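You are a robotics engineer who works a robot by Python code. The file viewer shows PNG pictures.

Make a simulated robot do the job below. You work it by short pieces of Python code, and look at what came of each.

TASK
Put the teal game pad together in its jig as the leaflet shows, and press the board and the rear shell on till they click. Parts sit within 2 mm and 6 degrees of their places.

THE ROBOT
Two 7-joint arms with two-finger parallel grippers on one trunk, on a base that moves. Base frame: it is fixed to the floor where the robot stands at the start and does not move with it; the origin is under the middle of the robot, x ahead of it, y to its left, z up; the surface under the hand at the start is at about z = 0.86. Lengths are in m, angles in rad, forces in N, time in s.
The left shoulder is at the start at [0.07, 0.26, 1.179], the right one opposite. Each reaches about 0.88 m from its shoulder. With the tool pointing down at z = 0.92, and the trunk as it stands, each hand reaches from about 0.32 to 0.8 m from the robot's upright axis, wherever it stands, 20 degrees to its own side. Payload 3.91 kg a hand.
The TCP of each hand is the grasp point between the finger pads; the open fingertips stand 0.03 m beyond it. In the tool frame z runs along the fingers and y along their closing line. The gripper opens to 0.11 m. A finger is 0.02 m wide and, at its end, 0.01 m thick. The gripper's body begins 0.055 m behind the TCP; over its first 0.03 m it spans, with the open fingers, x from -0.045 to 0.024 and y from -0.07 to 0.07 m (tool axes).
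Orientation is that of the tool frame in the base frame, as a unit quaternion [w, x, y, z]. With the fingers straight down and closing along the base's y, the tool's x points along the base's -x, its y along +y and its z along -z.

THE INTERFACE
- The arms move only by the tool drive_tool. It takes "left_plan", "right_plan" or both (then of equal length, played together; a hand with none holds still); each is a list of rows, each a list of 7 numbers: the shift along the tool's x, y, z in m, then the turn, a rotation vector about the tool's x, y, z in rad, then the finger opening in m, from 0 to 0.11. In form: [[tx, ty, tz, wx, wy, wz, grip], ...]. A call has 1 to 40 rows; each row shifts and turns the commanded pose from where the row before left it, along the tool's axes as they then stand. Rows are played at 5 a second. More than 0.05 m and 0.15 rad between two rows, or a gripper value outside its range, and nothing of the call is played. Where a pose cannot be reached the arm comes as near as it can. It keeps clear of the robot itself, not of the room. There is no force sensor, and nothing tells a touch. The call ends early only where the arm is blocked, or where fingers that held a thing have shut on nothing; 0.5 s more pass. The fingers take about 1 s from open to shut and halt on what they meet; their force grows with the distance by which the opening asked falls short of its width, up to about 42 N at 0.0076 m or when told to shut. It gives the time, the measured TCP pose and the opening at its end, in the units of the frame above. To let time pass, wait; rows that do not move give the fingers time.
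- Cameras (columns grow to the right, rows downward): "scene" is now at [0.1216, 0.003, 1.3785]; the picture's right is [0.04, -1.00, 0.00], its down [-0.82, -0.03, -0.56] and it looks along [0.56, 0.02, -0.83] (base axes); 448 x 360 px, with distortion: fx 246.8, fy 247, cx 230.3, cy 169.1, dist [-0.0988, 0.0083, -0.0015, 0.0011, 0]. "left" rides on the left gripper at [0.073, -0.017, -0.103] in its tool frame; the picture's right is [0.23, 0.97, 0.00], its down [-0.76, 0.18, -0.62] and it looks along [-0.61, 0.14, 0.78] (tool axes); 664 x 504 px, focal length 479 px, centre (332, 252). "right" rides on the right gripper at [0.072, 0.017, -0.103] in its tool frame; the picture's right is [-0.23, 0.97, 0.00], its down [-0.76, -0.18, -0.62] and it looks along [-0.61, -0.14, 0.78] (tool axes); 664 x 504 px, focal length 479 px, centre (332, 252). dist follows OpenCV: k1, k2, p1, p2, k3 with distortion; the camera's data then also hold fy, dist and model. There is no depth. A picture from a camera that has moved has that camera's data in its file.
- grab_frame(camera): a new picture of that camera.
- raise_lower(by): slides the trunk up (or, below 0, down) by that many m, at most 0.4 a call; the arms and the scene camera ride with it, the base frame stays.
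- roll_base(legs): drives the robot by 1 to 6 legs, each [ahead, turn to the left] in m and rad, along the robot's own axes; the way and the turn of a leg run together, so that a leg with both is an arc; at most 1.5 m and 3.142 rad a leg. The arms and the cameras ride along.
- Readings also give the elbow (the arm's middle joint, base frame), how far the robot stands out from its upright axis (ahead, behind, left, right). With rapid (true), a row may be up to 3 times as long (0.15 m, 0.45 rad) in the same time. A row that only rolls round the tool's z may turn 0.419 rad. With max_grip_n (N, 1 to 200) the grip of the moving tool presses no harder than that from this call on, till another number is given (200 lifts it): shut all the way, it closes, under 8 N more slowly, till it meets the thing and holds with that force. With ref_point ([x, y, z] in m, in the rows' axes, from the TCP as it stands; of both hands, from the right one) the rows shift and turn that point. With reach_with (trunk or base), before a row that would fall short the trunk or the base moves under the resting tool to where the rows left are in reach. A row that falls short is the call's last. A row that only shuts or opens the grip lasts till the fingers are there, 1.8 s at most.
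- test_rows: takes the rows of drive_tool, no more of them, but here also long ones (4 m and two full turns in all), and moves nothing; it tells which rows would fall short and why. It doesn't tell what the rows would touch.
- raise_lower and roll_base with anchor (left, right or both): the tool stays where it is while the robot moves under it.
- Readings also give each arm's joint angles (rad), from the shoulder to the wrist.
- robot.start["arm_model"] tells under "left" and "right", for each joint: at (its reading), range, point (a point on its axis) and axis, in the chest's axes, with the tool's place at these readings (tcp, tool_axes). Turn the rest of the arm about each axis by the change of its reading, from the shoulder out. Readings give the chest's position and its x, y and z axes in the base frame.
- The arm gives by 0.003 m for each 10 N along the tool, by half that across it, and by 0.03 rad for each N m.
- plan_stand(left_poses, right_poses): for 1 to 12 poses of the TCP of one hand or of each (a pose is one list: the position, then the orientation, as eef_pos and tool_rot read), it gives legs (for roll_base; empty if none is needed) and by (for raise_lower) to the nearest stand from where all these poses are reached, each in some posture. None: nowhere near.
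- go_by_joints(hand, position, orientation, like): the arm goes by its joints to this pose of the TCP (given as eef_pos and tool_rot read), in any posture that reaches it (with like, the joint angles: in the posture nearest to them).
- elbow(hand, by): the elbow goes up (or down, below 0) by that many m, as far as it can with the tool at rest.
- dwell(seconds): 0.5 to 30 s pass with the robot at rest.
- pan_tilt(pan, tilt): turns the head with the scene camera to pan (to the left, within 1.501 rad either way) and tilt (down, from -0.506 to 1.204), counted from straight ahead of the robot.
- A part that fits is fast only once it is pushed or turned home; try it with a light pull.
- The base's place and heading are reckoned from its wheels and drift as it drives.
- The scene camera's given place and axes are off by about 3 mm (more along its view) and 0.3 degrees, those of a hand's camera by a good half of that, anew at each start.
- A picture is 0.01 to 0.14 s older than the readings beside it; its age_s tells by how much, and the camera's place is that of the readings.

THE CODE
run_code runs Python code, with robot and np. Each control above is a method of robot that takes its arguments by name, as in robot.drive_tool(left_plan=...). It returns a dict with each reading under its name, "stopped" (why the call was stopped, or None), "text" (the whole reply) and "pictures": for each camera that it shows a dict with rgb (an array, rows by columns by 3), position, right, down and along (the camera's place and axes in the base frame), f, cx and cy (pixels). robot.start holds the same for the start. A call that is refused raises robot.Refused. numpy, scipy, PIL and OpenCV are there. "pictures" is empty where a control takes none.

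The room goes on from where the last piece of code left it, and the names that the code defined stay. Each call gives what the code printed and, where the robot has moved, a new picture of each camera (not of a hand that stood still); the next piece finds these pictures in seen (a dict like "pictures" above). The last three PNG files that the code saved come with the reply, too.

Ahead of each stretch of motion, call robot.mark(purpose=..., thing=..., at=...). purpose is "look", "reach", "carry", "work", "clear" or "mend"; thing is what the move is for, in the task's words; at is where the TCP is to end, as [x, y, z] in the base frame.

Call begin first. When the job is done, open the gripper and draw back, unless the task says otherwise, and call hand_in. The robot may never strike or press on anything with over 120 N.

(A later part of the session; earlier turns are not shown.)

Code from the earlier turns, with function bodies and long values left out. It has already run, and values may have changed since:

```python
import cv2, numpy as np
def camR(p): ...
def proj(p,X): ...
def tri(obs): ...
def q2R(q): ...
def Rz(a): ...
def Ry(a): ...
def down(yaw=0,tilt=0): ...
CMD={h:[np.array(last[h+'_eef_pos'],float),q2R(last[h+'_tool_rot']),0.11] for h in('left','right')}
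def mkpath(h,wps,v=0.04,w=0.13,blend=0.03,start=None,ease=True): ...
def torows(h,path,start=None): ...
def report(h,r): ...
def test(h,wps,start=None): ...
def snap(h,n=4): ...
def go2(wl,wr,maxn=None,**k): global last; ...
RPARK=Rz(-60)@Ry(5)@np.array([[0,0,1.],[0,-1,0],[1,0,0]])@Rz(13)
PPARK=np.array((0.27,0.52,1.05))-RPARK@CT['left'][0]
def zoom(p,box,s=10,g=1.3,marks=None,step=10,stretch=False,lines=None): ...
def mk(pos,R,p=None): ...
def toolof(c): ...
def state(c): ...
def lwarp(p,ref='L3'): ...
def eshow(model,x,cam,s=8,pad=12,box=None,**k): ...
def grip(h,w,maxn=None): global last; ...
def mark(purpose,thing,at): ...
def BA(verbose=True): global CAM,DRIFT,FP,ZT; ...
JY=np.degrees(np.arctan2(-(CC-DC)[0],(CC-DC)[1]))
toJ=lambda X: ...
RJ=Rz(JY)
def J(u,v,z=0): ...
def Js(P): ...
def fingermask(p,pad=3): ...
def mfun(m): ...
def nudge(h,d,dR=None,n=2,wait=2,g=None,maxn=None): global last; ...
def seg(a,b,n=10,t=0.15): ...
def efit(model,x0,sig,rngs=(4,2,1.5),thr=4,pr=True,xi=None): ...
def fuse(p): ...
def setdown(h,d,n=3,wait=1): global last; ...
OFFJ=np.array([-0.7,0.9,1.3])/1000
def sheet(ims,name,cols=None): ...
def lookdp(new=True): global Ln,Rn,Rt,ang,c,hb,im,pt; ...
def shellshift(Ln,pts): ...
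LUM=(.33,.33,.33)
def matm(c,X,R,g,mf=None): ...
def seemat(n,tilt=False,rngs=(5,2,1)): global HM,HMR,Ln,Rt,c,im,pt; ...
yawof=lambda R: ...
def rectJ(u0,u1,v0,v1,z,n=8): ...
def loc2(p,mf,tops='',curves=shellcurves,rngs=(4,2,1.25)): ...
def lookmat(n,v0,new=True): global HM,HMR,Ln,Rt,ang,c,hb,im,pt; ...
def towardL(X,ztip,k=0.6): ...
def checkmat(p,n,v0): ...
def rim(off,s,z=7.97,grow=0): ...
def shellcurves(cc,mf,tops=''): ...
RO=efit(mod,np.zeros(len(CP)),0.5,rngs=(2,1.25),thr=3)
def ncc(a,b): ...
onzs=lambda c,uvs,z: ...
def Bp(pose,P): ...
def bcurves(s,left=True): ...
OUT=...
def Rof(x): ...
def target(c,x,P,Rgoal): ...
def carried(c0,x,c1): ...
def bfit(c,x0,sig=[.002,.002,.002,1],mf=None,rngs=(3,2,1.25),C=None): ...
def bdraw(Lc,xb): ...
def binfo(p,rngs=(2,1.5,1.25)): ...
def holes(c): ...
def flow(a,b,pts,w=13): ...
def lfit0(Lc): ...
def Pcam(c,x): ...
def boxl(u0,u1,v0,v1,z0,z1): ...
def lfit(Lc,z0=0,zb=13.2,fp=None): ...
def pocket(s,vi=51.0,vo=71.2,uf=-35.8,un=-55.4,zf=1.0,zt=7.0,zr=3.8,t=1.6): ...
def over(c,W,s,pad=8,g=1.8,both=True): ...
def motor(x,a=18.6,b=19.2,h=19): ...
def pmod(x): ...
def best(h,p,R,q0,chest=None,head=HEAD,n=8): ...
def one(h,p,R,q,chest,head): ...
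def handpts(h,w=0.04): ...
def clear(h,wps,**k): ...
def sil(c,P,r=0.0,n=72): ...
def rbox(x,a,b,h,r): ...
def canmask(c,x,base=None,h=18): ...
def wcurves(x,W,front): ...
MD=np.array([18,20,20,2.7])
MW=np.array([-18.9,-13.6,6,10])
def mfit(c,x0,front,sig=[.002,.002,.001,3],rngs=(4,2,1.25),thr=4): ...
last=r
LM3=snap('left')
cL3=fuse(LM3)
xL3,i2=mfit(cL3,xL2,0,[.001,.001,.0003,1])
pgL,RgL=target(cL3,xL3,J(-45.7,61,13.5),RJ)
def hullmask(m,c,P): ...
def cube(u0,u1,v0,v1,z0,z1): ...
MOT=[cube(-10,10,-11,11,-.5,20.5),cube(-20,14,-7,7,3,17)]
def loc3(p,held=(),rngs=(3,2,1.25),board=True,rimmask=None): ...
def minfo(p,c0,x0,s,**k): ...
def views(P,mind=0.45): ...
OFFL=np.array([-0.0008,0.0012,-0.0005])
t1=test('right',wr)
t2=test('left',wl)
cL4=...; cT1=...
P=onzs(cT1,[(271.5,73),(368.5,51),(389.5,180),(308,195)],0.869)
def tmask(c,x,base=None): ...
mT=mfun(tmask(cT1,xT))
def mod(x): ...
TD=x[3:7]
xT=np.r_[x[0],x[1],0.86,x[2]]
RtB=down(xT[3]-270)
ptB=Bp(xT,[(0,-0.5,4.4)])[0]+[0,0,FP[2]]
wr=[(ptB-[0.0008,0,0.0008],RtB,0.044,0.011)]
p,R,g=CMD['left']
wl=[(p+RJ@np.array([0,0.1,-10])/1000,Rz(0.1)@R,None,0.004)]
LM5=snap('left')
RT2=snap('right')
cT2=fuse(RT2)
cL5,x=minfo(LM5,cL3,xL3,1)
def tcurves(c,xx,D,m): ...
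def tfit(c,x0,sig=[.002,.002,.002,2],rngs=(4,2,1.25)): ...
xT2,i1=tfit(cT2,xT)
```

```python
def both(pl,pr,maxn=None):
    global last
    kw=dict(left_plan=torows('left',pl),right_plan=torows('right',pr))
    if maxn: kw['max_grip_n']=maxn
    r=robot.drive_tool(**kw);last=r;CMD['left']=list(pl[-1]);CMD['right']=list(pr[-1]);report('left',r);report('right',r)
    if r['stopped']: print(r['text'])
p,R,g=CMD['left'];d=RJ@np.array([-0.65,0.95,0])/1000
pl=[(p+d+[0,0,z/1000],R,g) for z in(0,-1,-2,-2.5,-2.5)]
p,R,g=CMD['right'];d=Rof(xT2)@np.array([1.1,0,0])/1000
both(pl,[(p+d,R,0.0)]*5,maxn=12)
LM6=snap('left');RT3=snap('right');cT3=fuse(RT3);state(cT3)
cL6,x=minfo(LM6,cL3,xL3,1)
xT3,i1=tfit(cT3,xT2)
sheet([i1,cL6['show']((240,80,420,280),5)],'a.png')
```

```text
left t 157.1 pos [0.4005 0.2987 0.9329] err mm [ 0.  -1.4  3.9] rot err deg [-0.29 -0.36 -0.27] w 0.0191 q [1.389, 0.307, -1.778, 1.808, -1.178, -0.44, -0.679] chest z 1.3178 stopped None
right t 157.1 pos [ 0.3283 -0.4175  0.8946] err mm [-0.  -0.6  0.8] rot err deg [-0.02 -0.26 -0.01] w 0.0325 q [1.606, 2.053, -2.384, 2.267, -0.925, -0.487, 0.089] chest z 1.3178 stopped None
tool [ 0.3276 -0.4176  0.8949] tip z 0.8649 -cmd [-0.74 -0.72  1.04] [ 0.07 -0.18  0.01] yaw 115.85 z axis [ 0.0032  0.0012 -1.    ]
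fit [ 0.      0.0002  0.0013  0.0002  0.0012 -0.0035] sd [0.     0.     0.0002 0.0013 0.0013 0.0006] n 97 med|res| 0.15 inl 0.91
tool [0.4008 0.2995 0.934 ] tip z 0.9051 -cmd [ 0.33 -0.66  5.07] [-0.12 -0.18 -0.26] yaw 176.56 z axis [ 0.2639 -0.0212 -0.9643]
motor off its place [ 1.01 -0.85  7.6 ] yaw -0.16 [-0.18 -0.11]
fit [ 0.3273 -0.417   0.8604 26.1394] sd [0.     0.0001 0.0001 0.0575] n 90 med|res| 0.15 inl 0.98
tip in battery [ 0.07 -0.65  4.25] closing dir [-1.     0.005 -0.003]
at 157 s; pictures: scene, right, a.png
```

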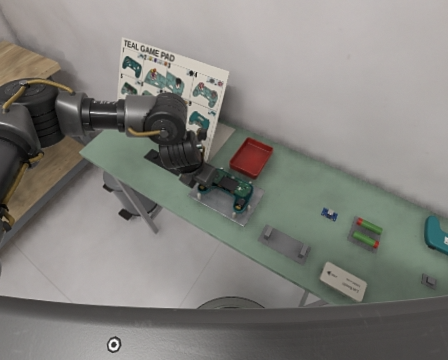

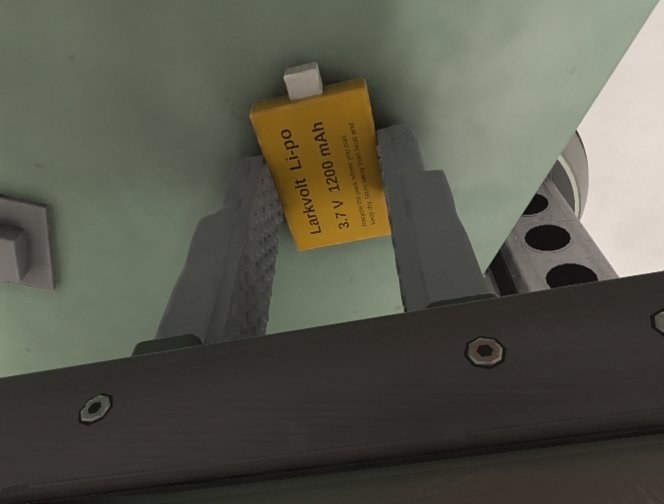

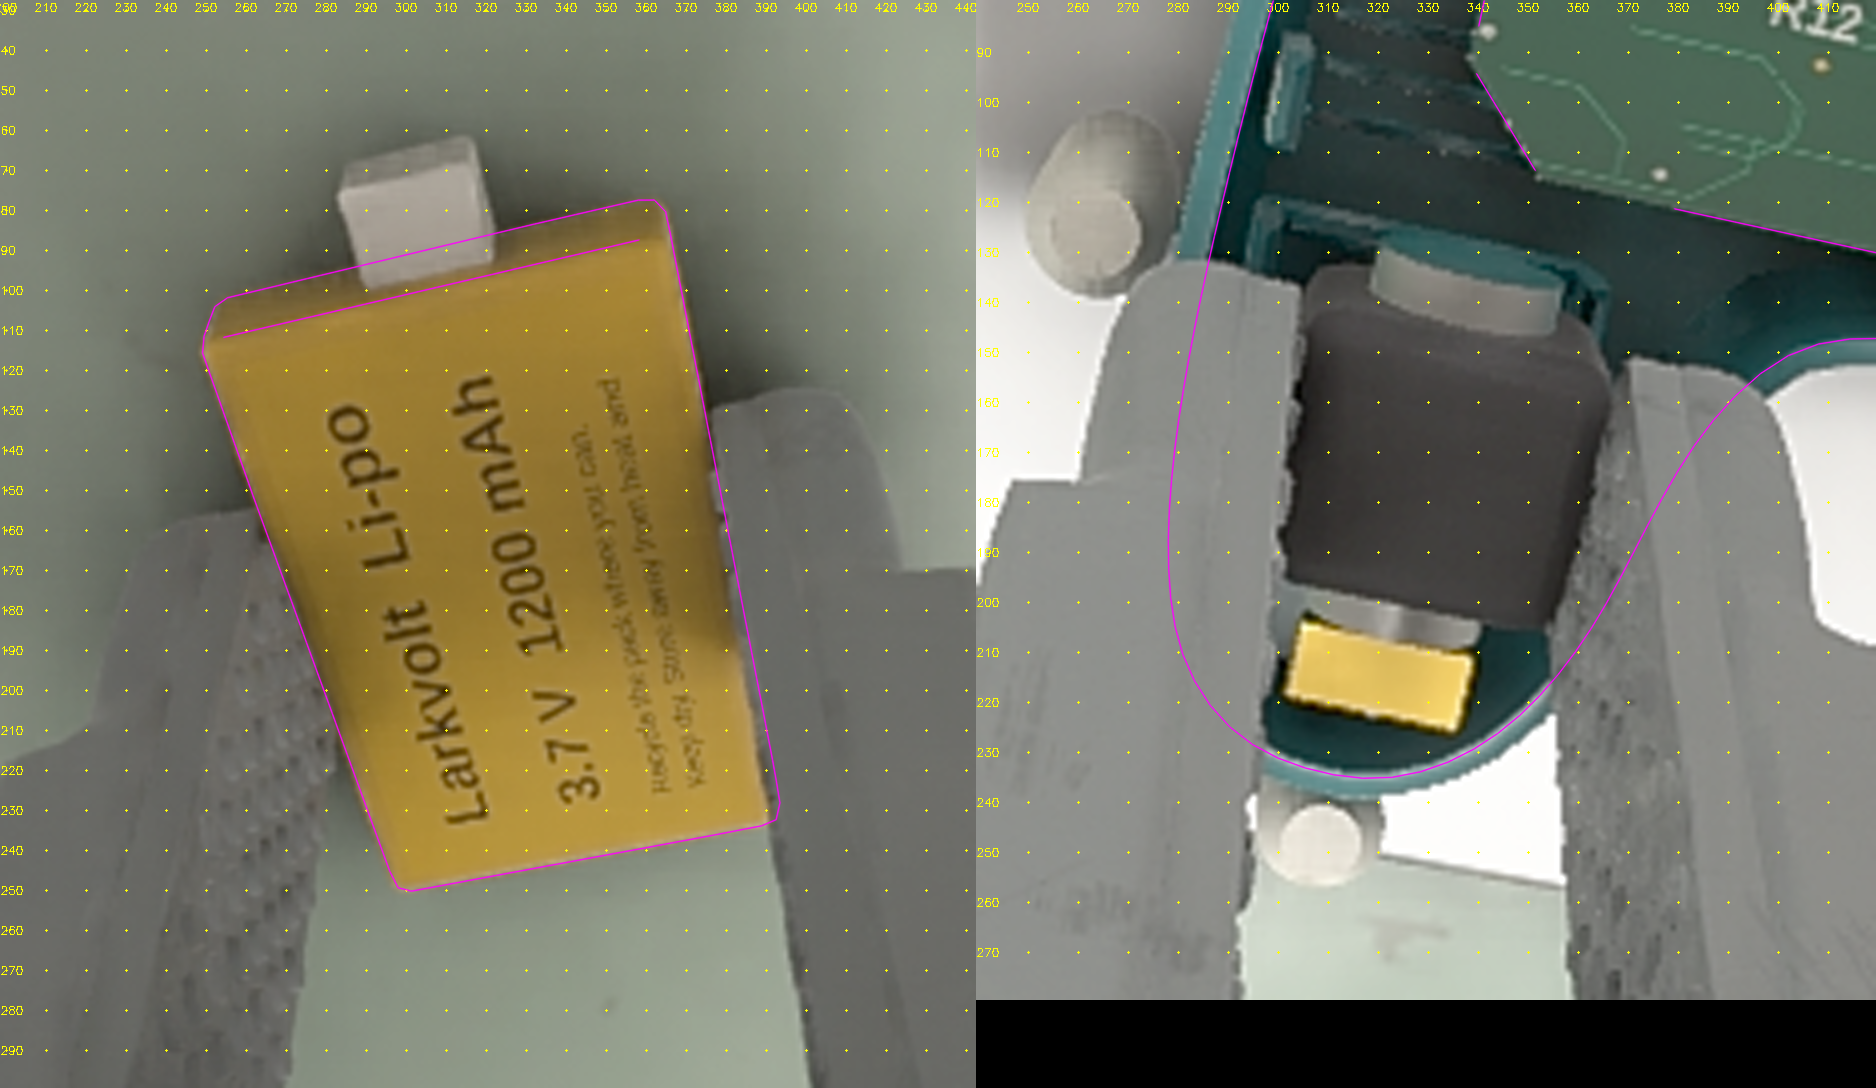

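```python
nudge('left',RJ@np.array([-0.3,0.1,3.0])/1000,n=1,wait=2)
LM7=snap('left');cL7,x=minfo(LM7,cL3,xL3,1)
sheet([over(cL7,pocket(1,50.5,71.5,-36.3,-55.7,0,7,3.2)+[sil(cL7,rbox(x,*MD),MD[3]/1000)]+wcurves(x,MW,0),7,20)],'b.png')
```

```text
left t 157.7 pos [0.3988 0.3016 0.9321] err mm [-1.4  1.4  0.1] rot err deg [ 0.19 -0.02 -0.32] w 0.0191 q [1.389, 0.305, -1.78, 1.812, -1.183, -0.44, -0.675] chest z 1.319 stopped None
fit [ 0.0002  0.      0.0012  0.      0.0009 -0.0029] sd [0.     0.     0.0002 0.0013 0.0014 0.0005] n 89 med|res| 0.17 inl 0.96
tool [0.3994 0.3008 0.9327] tip z 0.9037 -cmd [-0.84  0.53  0.71] [ 0.1   0.17 -0.29] yaw 176.47 z axis [ 0.2581 -0.0175 -0.966 ]
motor off its place [-0.77  0.51  6.19] yaw -0.19 [0.18 0.09]
at 158 s; pictures: scene, b.png
```

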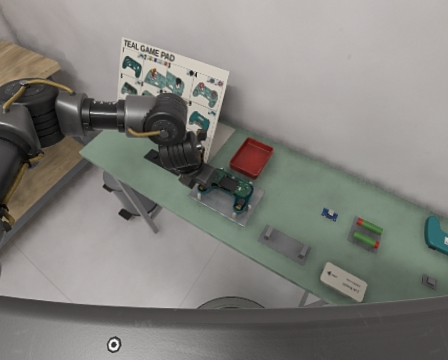

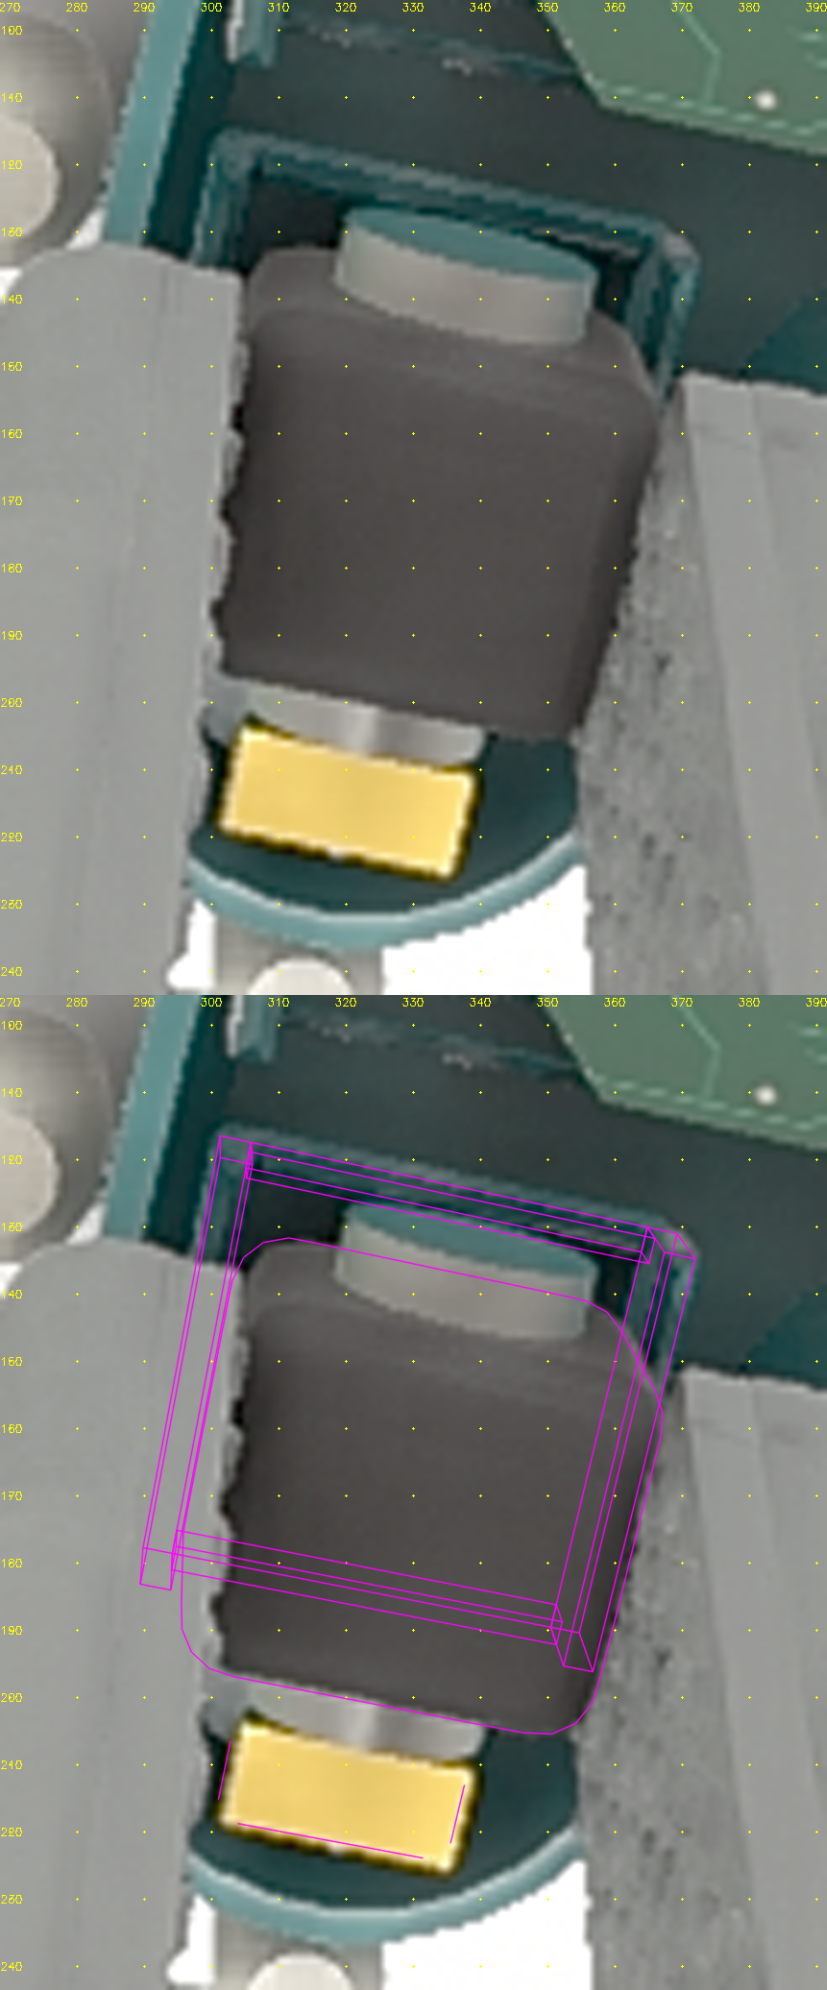

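```python
setdown('left',RJ@np.array([0.4,-0.15,-6.4])/1000,n=4,wait=1)
LM8=snap('left');cL8,x=minfo(LM8,cL3,xL3,1)
xr=np.r_[J(-46,-61,0),JY]
sheet([over(cL8,pocket(1,50.5,71.5,-36.3,-55.7,0,7,3.2)+[sil(cL8,rbox(x,*MD),MD[3]/1000)]+wcurves(x,MW,0),7,20),over(cL4,[sil(cL4,rbox(xr,*MD),MD[3]/1000)]+wcurves(xr,MW,0),7,20)],'b.png')
```

```text
left t 158.8 pos [0.3997 0.2992 0.9268] err mm [-0.9 -0.9  1.2] rot err deg [ 0.19 -0.02 -0.32] w 0.0191 q [1.381, 0.302, -1.784, 1.798, -1.175, -0.447, -0.686] chest z 1.3191 stopped None
fit [ 0.0006  0.0004  0.0014  0.0013  0.0009 -0.0045] sd [0.     0.     0.0002 0.0013 0.0014 0.0005] n 98 med|res| 0.15 inl 0.89
tool [0.4003 0.3005 0.9281] tip z 0.8991 -cmd [-0.32  0.38  2.54] [ 0.12  0.07 -0.36] yaw 176.39 z axis [ 0.2596 -0.0175 -0.9655]
motor off its place [0.22 0.25 1.63] yaw -0.26 [0.08 0.12]
at 159 s; pictures: scene, left, b.png
```

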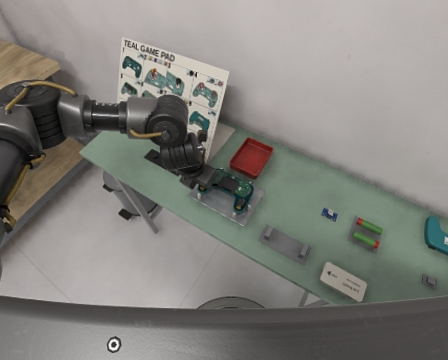

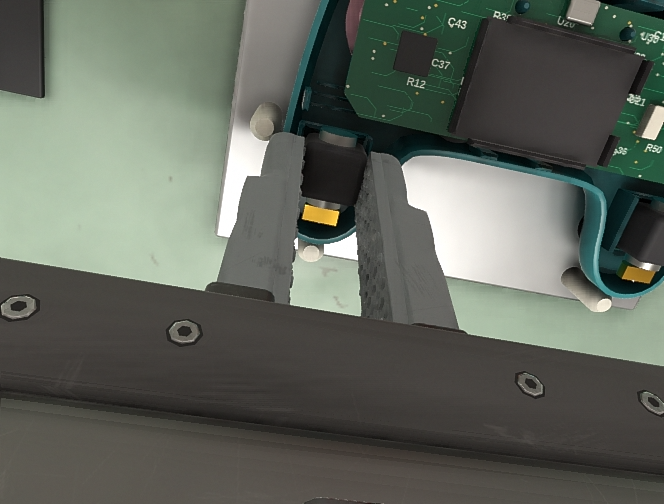

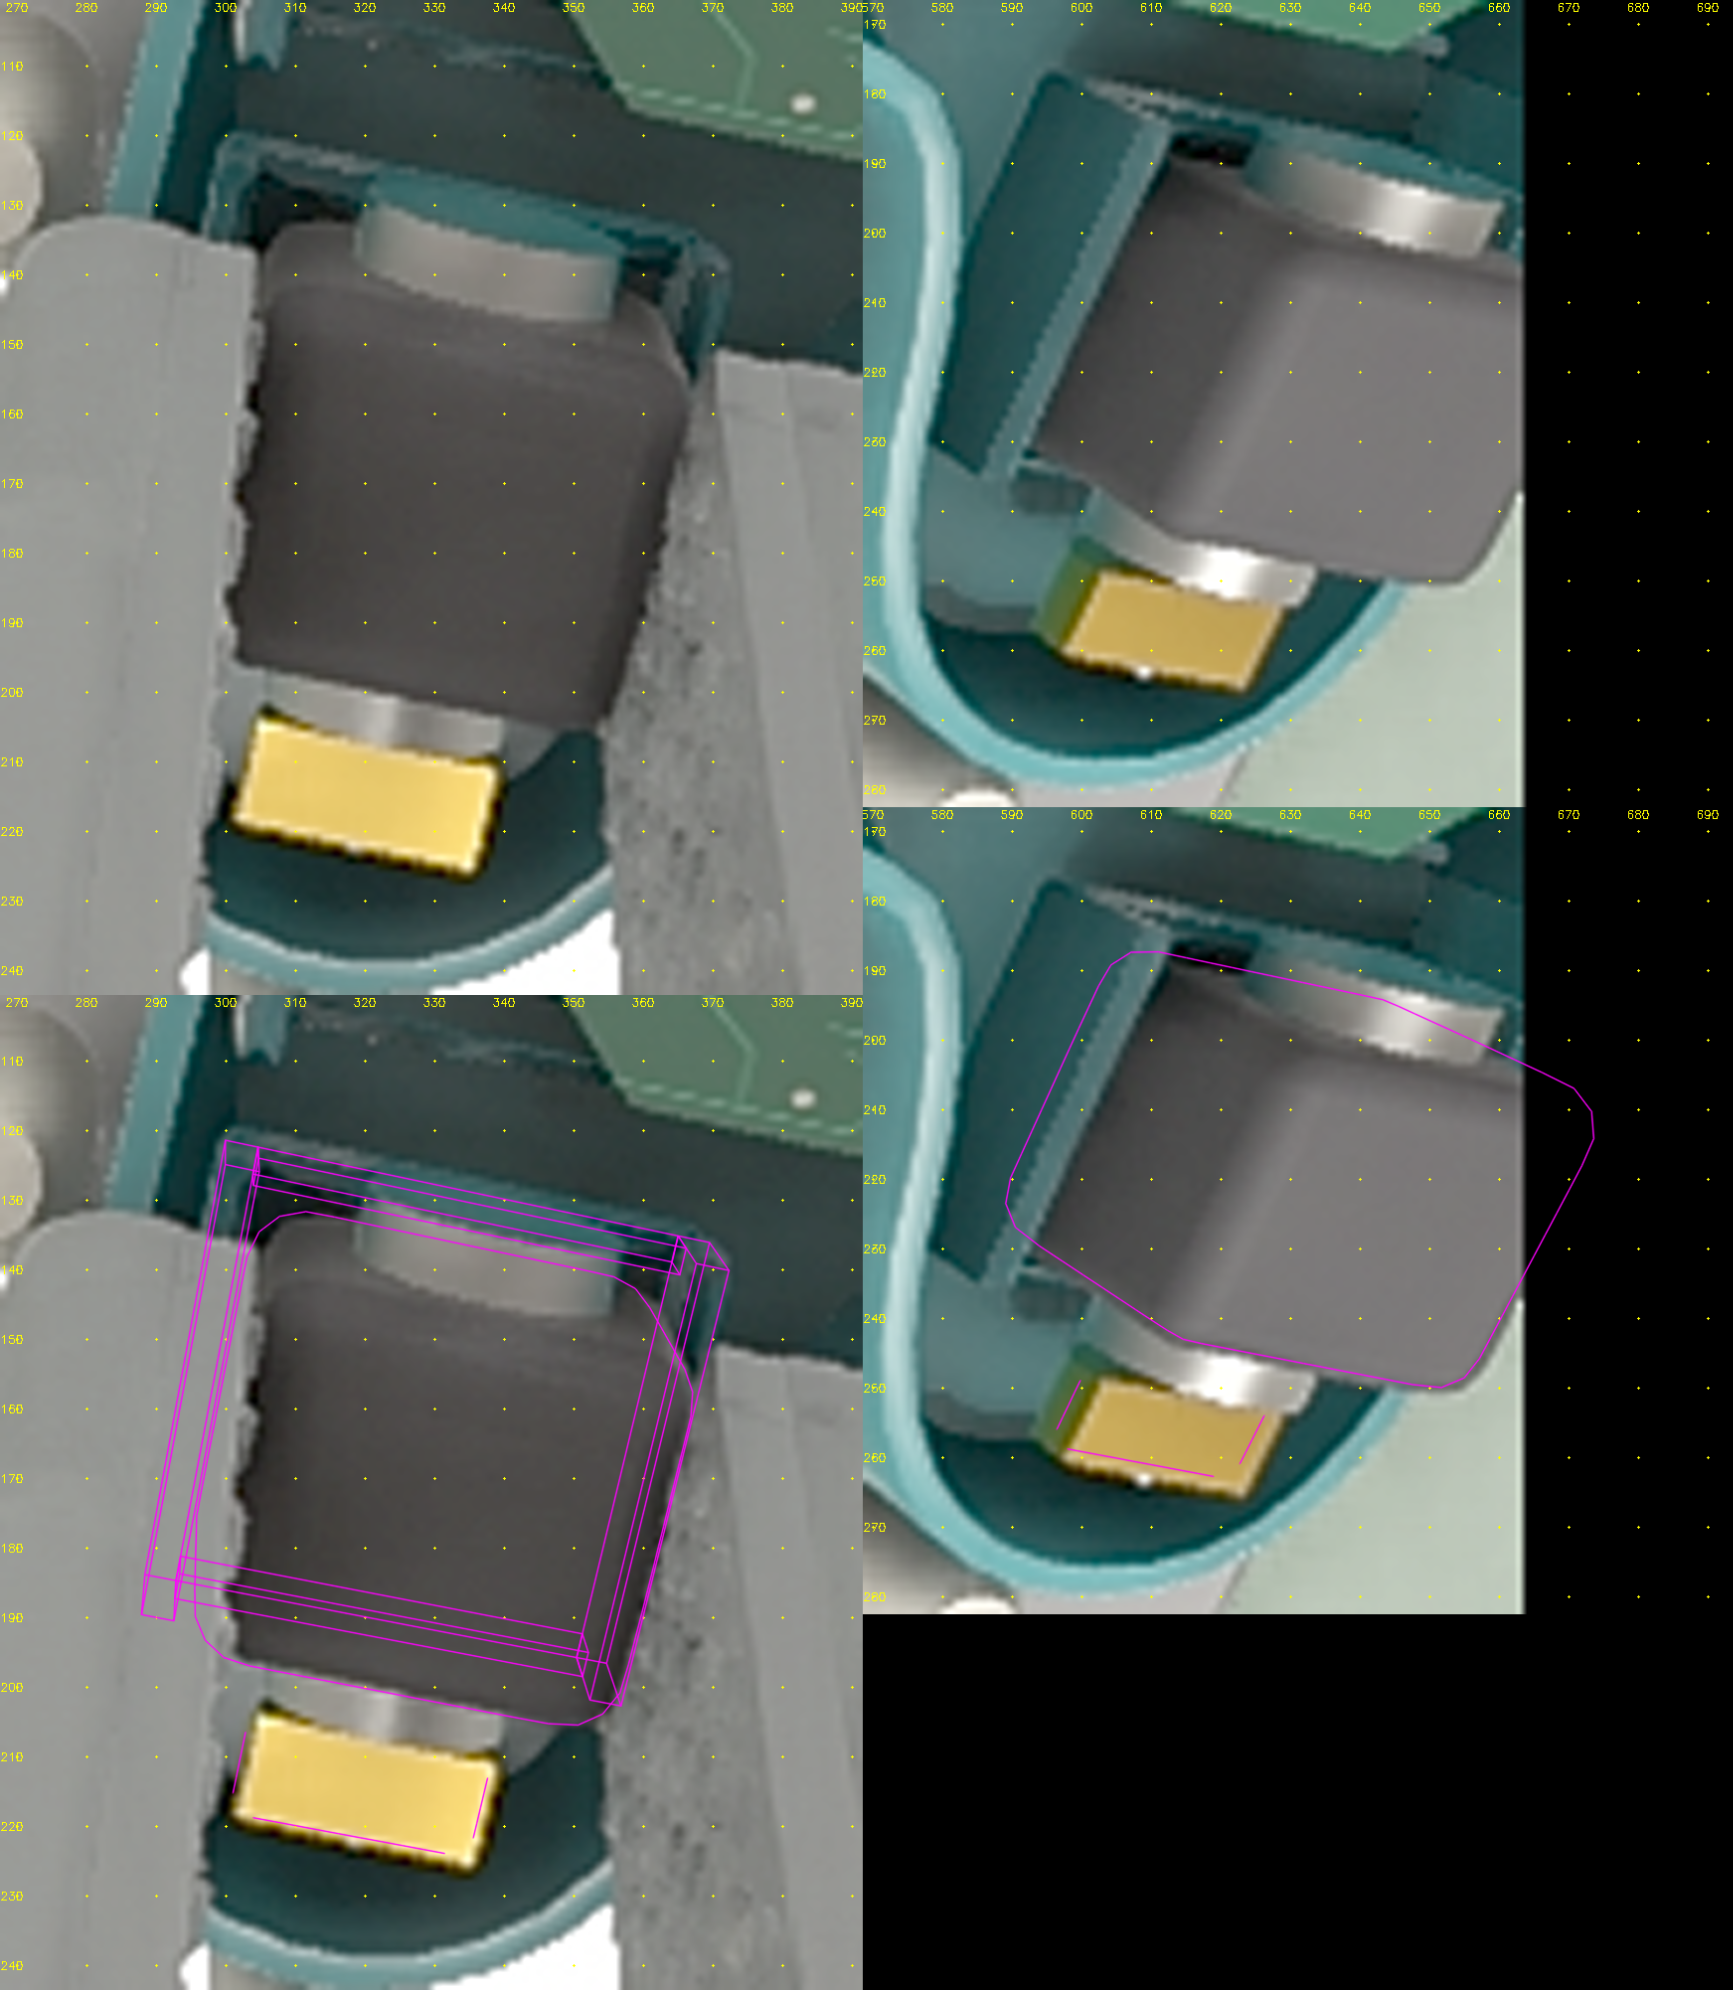

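```python
nudge('left',(0,0,-0.001),n=1,wait=1)
LM9=snap('left');cL9,x=minfo(LM9,cL3,xL3,1)
mark('clear','motors',[float(v) for v in PPARK])
grip('left',0.028)
LM10=snap('left');print(flow(LM9,LM10,[(304,205),(301,218),(335,224),(338,211),(383,115)],9))
xT3=np.r_[xT3[:3],25.95]
pgT,RgT=target(cT3,xT3,J(-9.7,0,12.9+9),RJ)
pl,pr=CMD['left'][0],CMD['right'][0]
wl=[(pl+[-0.003,0,0.035],None,None,0.016),(np.array(PPARK),RPARK,0.11)]
wr=[(pr+[0.004,0.003,0.05],None,None,0.022),((0.44,-0.33,0.95),down(-250),None),((0.48,-0.13,0.957),down(-260),None),(pgT-OFFJ+[0,0,0.02],RgT,None),(pgT-OFFJ,RgT,None,0.01)]
clear('right',wr,blend=0.015);clear('left',wl,blend=0.015)
PL=mkpath('left',wl,blend=0.015);PR=mkpath('right',wr,blend=0.015);PL+= [PL[-1]]*(len(PR)-len(PL))
t=robot.test_rows(left_plan=torows('left',PL),right_plan=torows('right',PR));print(t['text'])
if 'every row' in t['text']:
    mark('carry','battery',[float(v) for v in pgT-[0,0,0.009]])
    both(PL,PR)
    RT4=snap('right');L25r=snap('left',8);L25=lwarp(L25r)
    EXTRA=[Js(q+[-46,s*61,0]) for q in MOT for s in(1,-1)]
    BAT=[cube(-17.5,17.5,-26,26,-.5,9.5),cube(-5.5,5.5,-33,-24.5,0,9)]
    def tinfo(p,**k):
        x=carried(cT3,xT3,fuse(p));c=loc3(p,[Bp(x,q) for q in BAT],**k);x,im=tfit(c,carried(cT3,xT3,c),[.001,.001,.0005,.5,.3,.5],rngs=(2,1.25))
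        print('battery off its place',(toJ(x[:3])-[-9.7,0,12.9]).round(2),'yaw %.2f'%(x[3]-JY),x[4:].round(2));return c,x,im
    cT4,x,im=tinfo(RT4)
    sheet([cT4['show']((150,0,664,340),3)],'a.png')
    sheet([zoom(L25,(215,30,455,180),s=7,g=1.5)],'b.png')
```

```text
left t 159.3 pos [0.3997 0.299  0.9265] err mm [-0.9 -1.1  1.9] rot err deg [ 0.3  -0.14 -0.3 ] w 0.0191 q [1.379, 0.3, -1.785, 1.798, -1.175, -0.449, -0.686] chest z 1.319 stopped None
fit [ 0.0006  0.0004  0.0014  0.0015  0.001  -0.0041] sd [0.     0.     0.0002 0.0013 0.0014 0.0006] n 99 med|res| 0.19 inl 0.87
tool [0.4002 0.3002 0.9278] tip z 0.8988 -cmd [-0.34  0.16  3.2 ] [ 0.16  0.01 -0.34] yaw 176.41 z axis [ 0.2607 -0.0167 -0.9653]
motor off its place [0.26 0.07 1.3 ] yaw -0.24 [0.02 0.16]
left t 159.9 pos [0.3996 0.3006 0.9251] err mm [-1.   0.5  0.5] rot err deg [ 0.3  -0.14 -0.3 ] w 0.0283 q [1.377, 0.302, -1.785, 1.798, -1.173, -0.452, -0.686] chest z 1.3189 stopped None
[[1.51, 0.26], [1.21, -0.17], [1.81, -0.28], [1.79, -0.4], [1.87, -1.1]]
right 23 rows; least gap to wall, leaflet, table [0.115 0.064 0.015]
left 16 rows; least gap to wall, leaflet, table [0.201 0.083 0.04 ]
every row is in reach
left t 164.8 pos [0.3164 0.4376 0.9672] err mm [-0.6  2.6 -0.4] rot err deg [-0.    0.35  0.13] w 0.11 q [0.929, 0.956, -1.655, 1.47, 0.012, 0.972, -2.489] chest z 1.3214 stopped None
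right t 164.8 pos [0.4418 0.2357 0.9407] err mm [-0.3  0.2 -0.7] rot err deg [0.12 0.43 0.25] w 0.0325 q [1.524, -0.056, -1.944, 1.401, -1.194, 0.017, 2.009] chest z 1.3214 stopped None
warp 52 355 [ 3.8852 -0.5519]
fit [ 0.0009  0.0001 -0.0001  0.0008  0.0012  0.0021] sd [0.     0.0002 0.0001 0.001  0.0012 0.0008] n 102 med|res| 0.17 inl 0.97
tool [0.4413 0.2356 0.9421] tip z 0.9121 -cmd [-0.81  0.03  0.68] [0.3  0.41 0.27] yaw 86.94 z axis [-0.0039  0.0047 -1.    ]
fit [ 0.441   0.2361  0.9082 -2.9786  0.3886 -0.1561] sd [0.     0.0001 0.0001 0.0558 0.1458 0.1098] n 89 med|res| 0.07 inl 1.00
tip in battery [ 0.13 -0.37  3.71] closing dir [-1.     0.001 -0.003]
battery off its place [-0.38 -1.02  8.92] yaw 0.25 [ 0.39 -0.16]
at 165 s; pictures: scene, right, left, a.png, b.png
```

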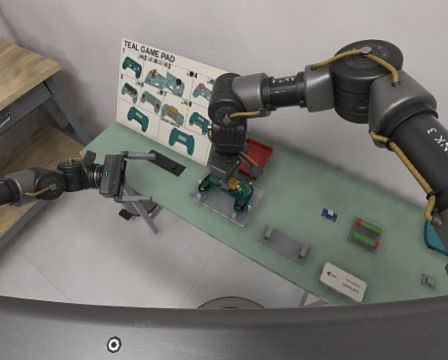

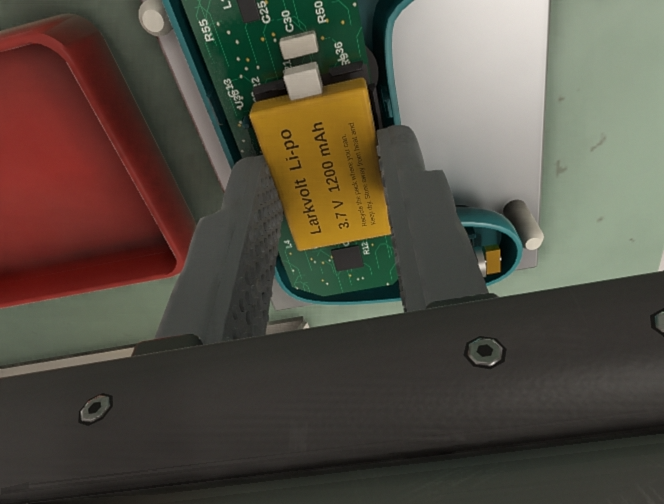

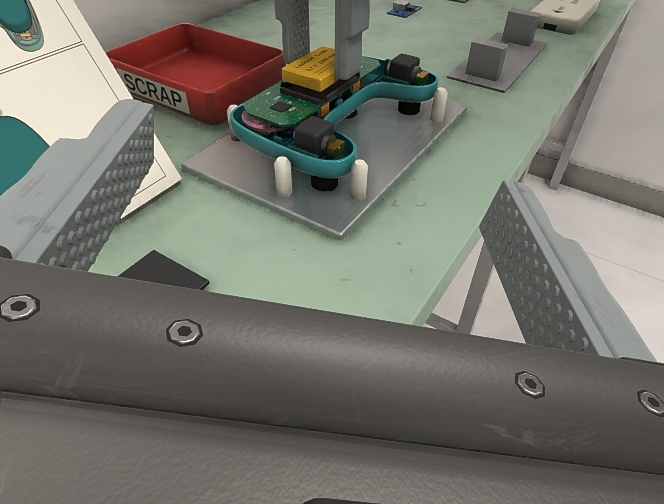

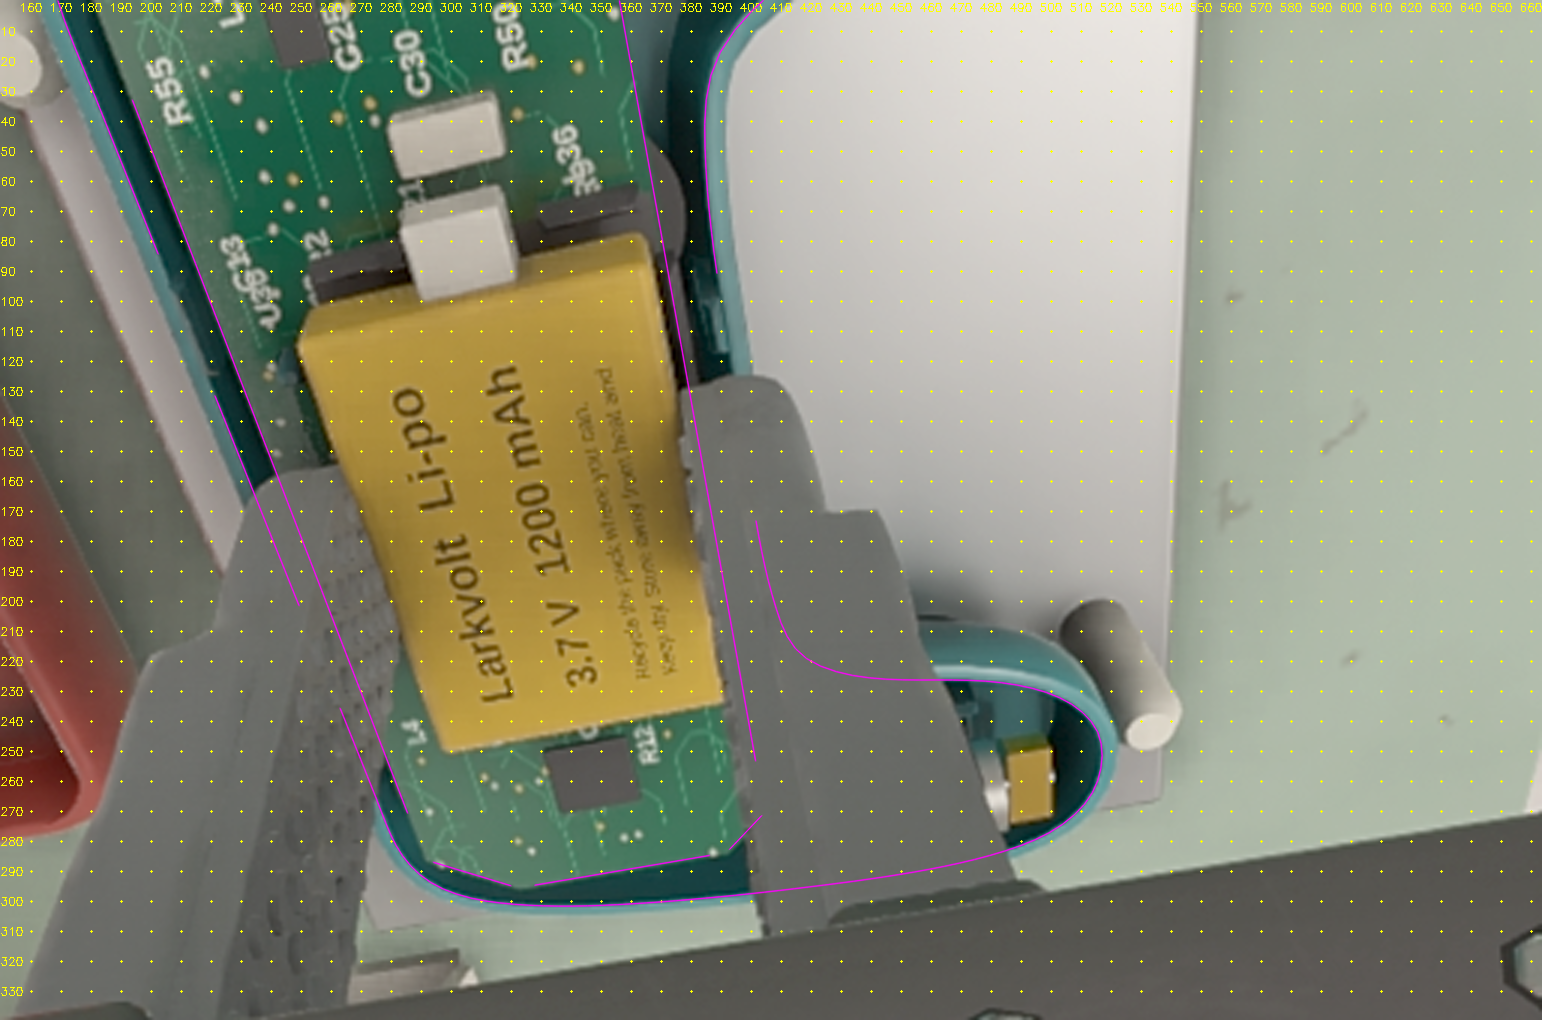

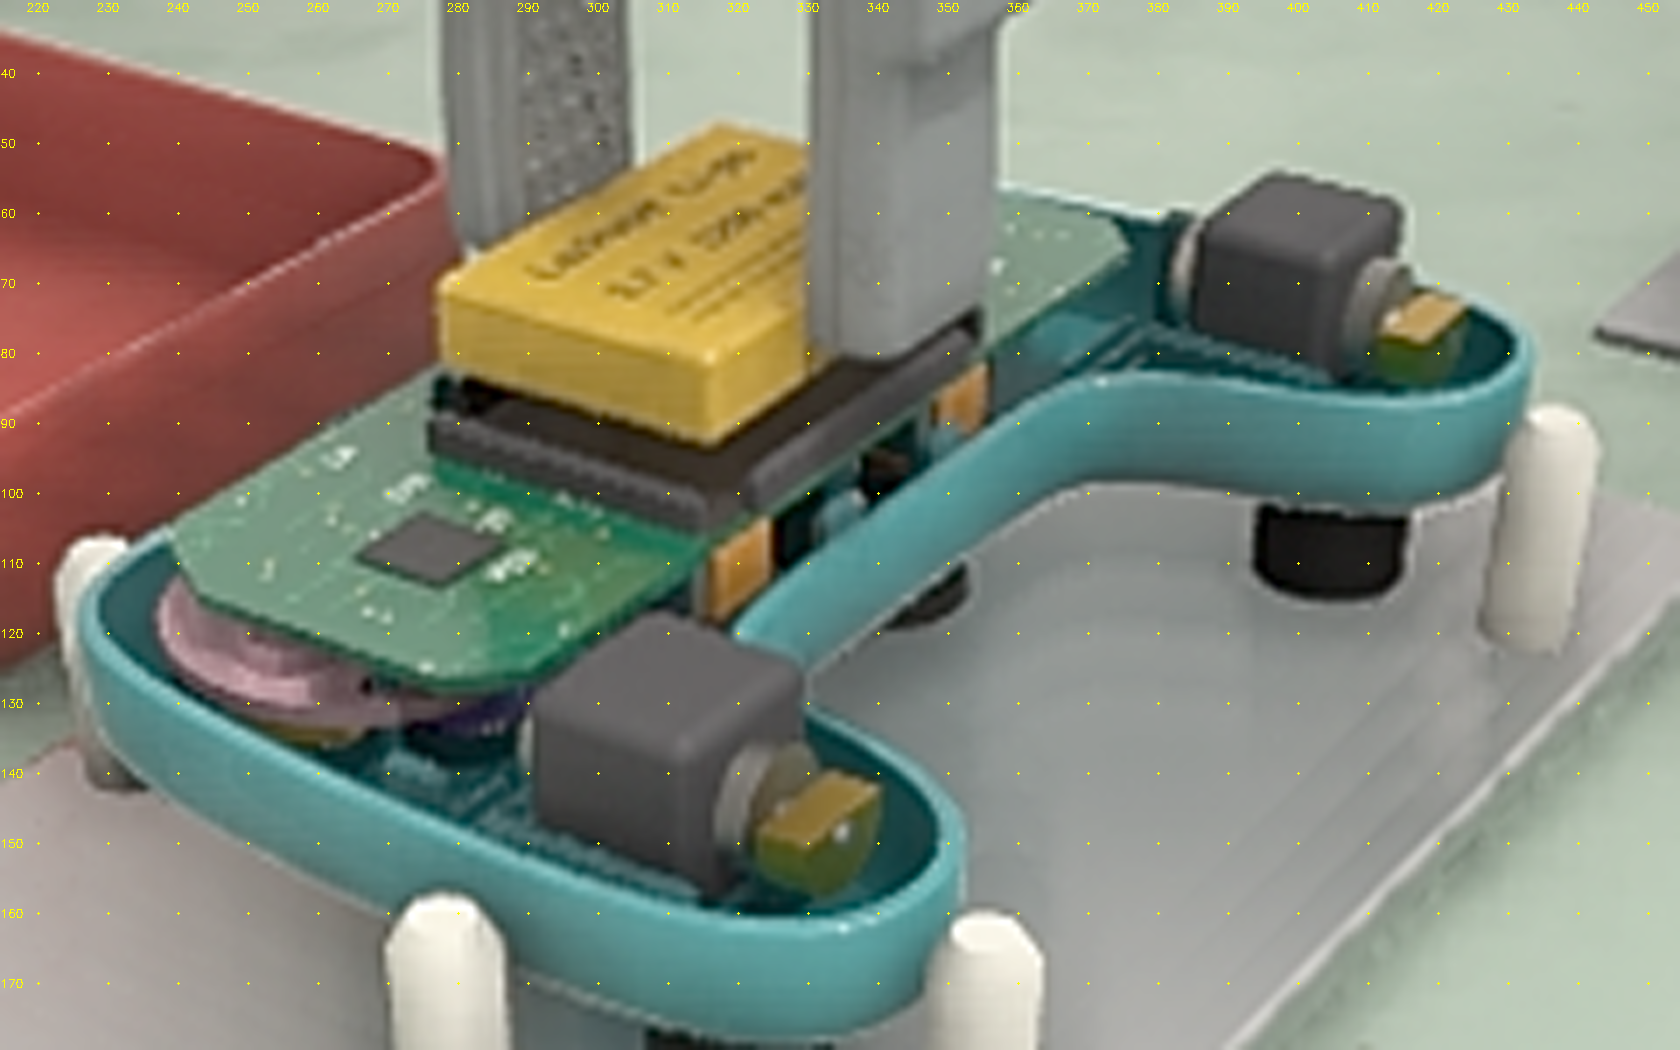

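```python
p,R,g=CMD['right']
nudge('right',RJ@np.array([0.15,0.65,-4.3])/1000,dR=Rz(-0.2)@Ry(-0.2),n=2,wait=1)
RT5=snap('right');cT5,x,im=tinfo(RT5)
def lloc(Lc,hide=(),board=True):
    """side camera located on the shell"""
    m=np.zeros((504,664),np.uint8);pt=np.array(last['right_eef_pos']);Rt=q2R(last['right_tool_rot']);w=last['right_gripper_width']
    if pt[1]>0:
        for s in(1,-1): hullmask(m,Lc,pt+np.array([(a,s*(w/2+b),c) for a in(-.012,.012) for b in(-.002,.015) for c in(.032,-.05)])@Rt.T)
    for P in list(hide)+EXTRA: hullmask(m,Lc,P)
    mb=hullmask(hullmask(m.copy(),Lc,Js(cube(-29.5,10,-28,28,12.6,17))),Lc,Js(cube(10,19,-6,6,12.6,17)))
    mr=hullmask(mb.copy(),Lc,Js(np.r_[OUT*1.04+[0,0,13.5],OUT*1.04+[0,0,10.4]]));cv2.rectangle(mr,(376,50),(391,70),1,-1)
    cur=[(rim(RO,s),dict(mask=mfun(mr),chan=LUM,sign=-s)) for s in(1,-1)]
    if board: cur+=[(Js(seg(OUT[i],OUT[i+1],24 if i in(0,4) else 8,0.08)+[0,0,12.6]),dict(mask=mfun(mb))) for i in range(8)]
    ctr=J(-20,0,8)
    def cam(x): Rr=cv2.Rodrigues(x[3:6])[0];return mk(ctr+Rr@(Lc['position']-ctr)+x[:3],Rr@camR(Lc),Lc)
    def mod(x): c=cam(x);return [(c,a,o) for a,o in cur]
    x=efit(mod,[0,0,.0003,0,0,0],[.0007,.0007,.0005,.003,.003,.005],rngs=(1.5,1.25,1),thr=3);return cam(x)
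L26=lloc(lwarp(snap('left',8)),[Bp(x,q) for q in BAT])
Ls=[proj(L26,sil(L26,rbox(x,*TD),TD[3]/1000))]
for s in(1,-1):
    xr=np.r_[J(-46,61*s,0),JY];Ls+=[proj(L26,sil(L26,rbox(xr,*MD),MD[3]/1000))]+[proj(L26,e) for e in wcurves(xr,MW,1)]+[proj(L26,rim(RO,s))]
sheet([zoom(L26,(215,30,455,180),s=8,g=1.5,lines=Ls)],'b.png')
```

```text
right t 165.5 pos [0.4397 0.2374 0.9375] err mm [-2.6  1.2  0.4] rot err deg [ 0.01 -0.26  0.37] w 0.0325 q [1.52, -0.065, -1.95, 1.4, -1.196, 0.003, 2.016] chest z 1.3214 stopped None
fit [ 0.0007  0.0005 -0.      0.001   0.0012  0.0021] sd [0.     0.0002 0.0001 0.001  0.0011 0.0009] n 102 med|res| 0.19 inl 0.97
tool [0.4405 0.2364 0.9394] tip z 0.9094 -cmd [-1.81  0.22  2.27] [ 0.1  -0.15  0.46] yaw 86.93 z axis [ 0.0095  0.0013 -1.    ]
fit [ 0.4407  0.2368  0.9054 -2.9878 -0.3628 -0.2644] sd [0.     0.0001 0.0001 0.0578 0.1532 0.1141] n 89 med|res| 0.08 inl 0.99
tip in battery [ 0.13 -0.37  3.73] closing dir [-1.     0.001 -0.003]
battery off its place [-0.78 -0.31  6.18] yaw 0.24 [-0.36 -0.26]
warp 44 355 [ 3.7546 -0.777 ]
fit [-0.0002  0.0015  0.0006  0.0017  0.0002  0.0031] sd [0.0002 0.0002 0.0002 0.0011 0.0013 0.0014] n 121 med|res| 0.11 inl 0.98
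at 166 s; pictures: scene, b.png
```

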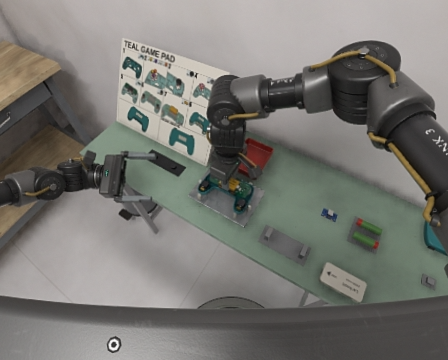

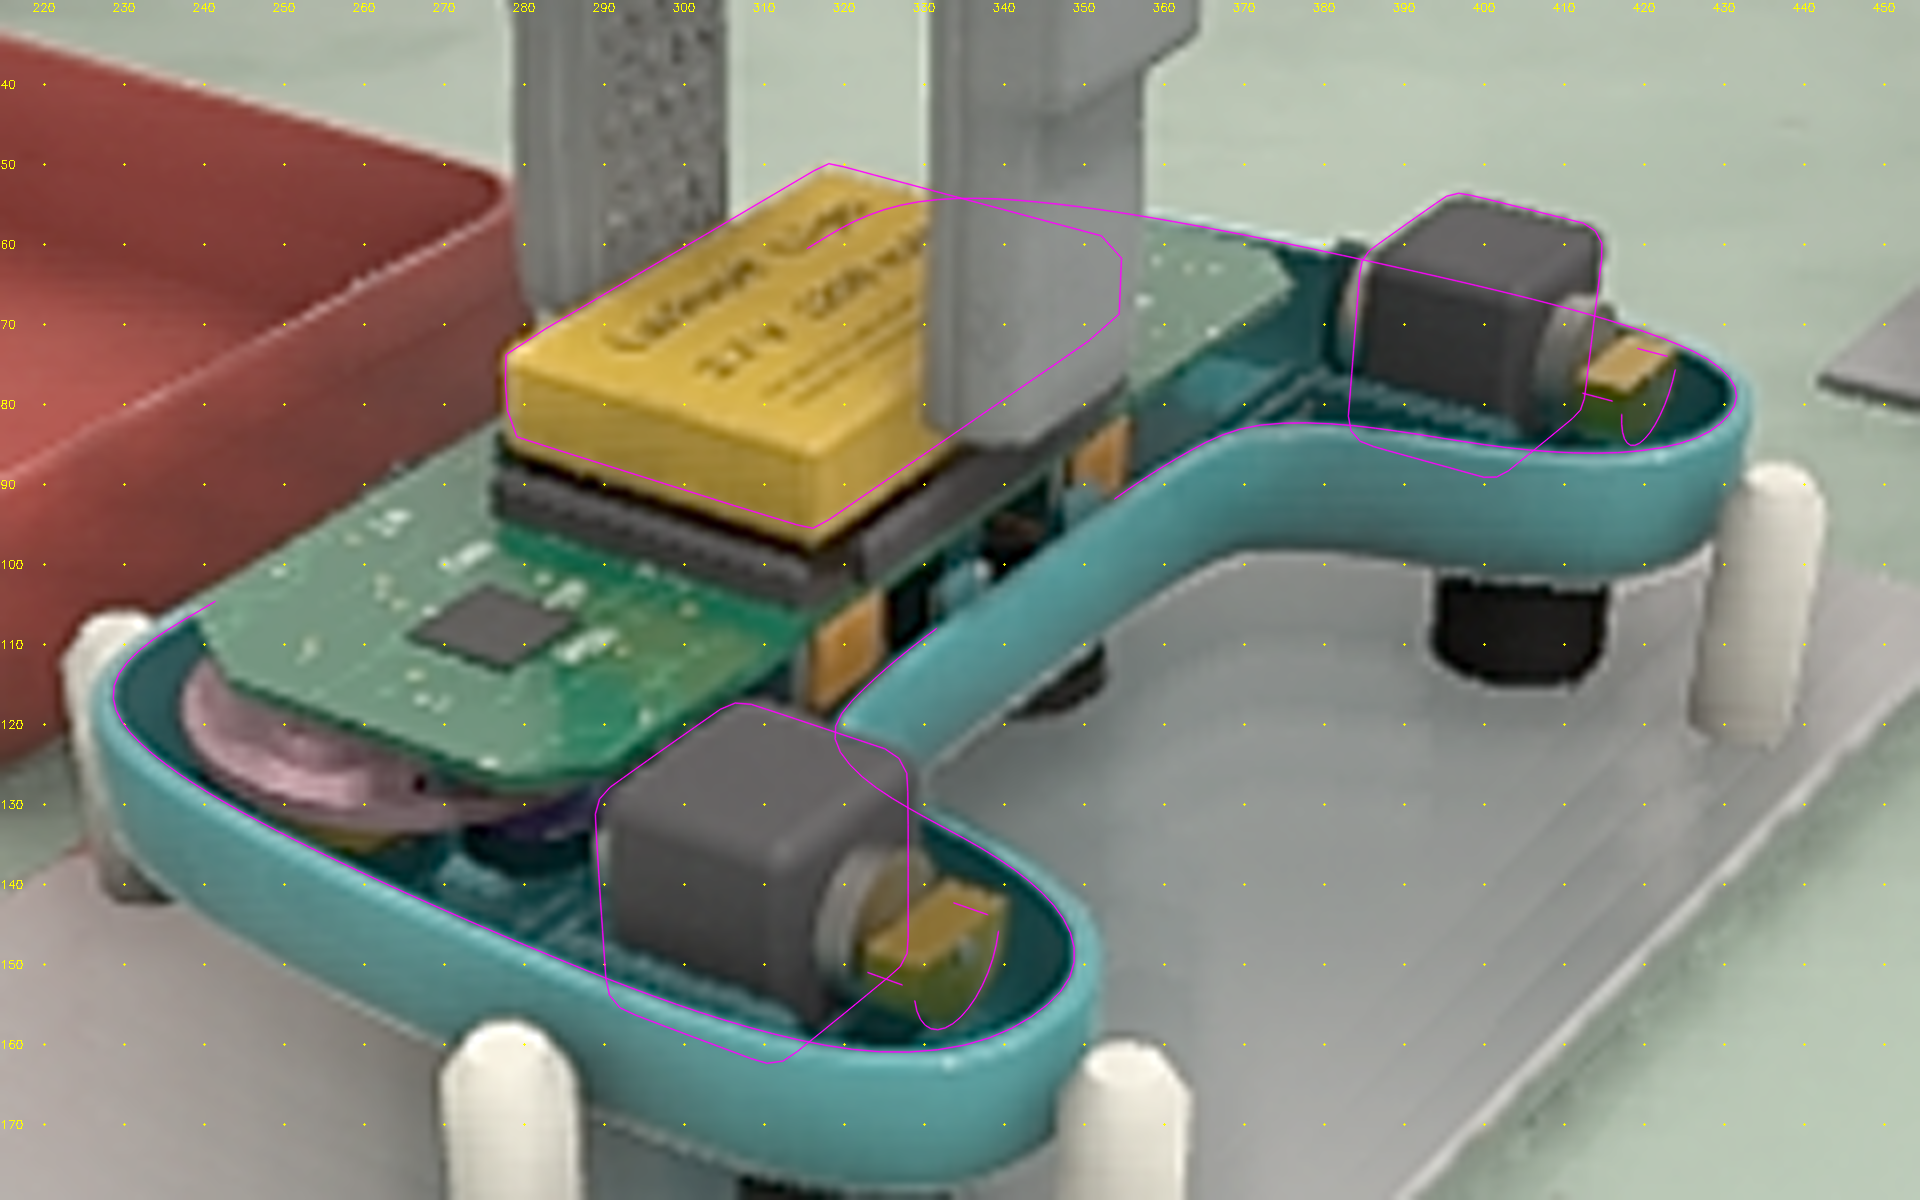

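```python
setdown('right',RJ@np.array([0.4,0.05,-5.7])/1000,n=4,wait=1)
RT6=snap('right');cT6,x,im=tinfo(RT6)
L27=lloc(lwarp(snap('left',8)),[Bp(x,q) for q in BAT])
xn=np.r_[J(-9.7,0,12.9),JY]
sheet([zoom(L27,(255,40,385,125),s=9,g=1.5,lines=[proj(L27,sil(L27,rbox(xn,33,50,9,1.2),.0012))]),zoom(RT6,(220,20,420,280),s=4,g=1.6)],'b.png')
```

```text
right t 166.6 pos [0.4426 0.2375 0.9335] err mm [-0.1  1.3  2.1] rot err deg [-0.07 -0.17  0.37] w 0.0325 q [1.511, -0.07, -1.957, 1.381, -1.19, 0.003, 2.002] chest z 1.3214 stopped None
fit [-0.0003 -0.0004 -0.0008  0.0005  0.0009 -0.0006] sd [0.     0.0002 0.0001 0.0009 0.001  0.0009] n 95 med|res| 0.15 inl 0.95
tool [0.4413 0.237  0.9342] tip z 0.9042 -cmd [-1.35  0.77  2.81] [ 0.09 -0.09  0.4 ] yaw 86.87 z axis [ 0.0084  0.0011 -1.    ]
fit [ 0.4415  0.2374  0.9002 -3.0392 -0.33   -0.1924] sd [0.     0.0001 0.0001 0.0589 0.156  0.12  ] n 87 med|res| 0.12 inl 1.00
tip in battery [ 0.11 -0.45  3.83] closing dir [-1.     0.002 -0.003]
battery off its place [0.05 0.37 0.92] yaw 0.19 [-0.33 -0.19]
warp 62 355 [ 3.5914 -0.5208]
fit [-0.0002  0.0008  0.0005  0.001  -0.0001  0.0006] sd [0.0002 0.0002 0.0002 0.001  0.0013 0.0012] n 124 med|res| 0.15 inl 0.96
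at 167 s; pictures: scene, right, b.png
```

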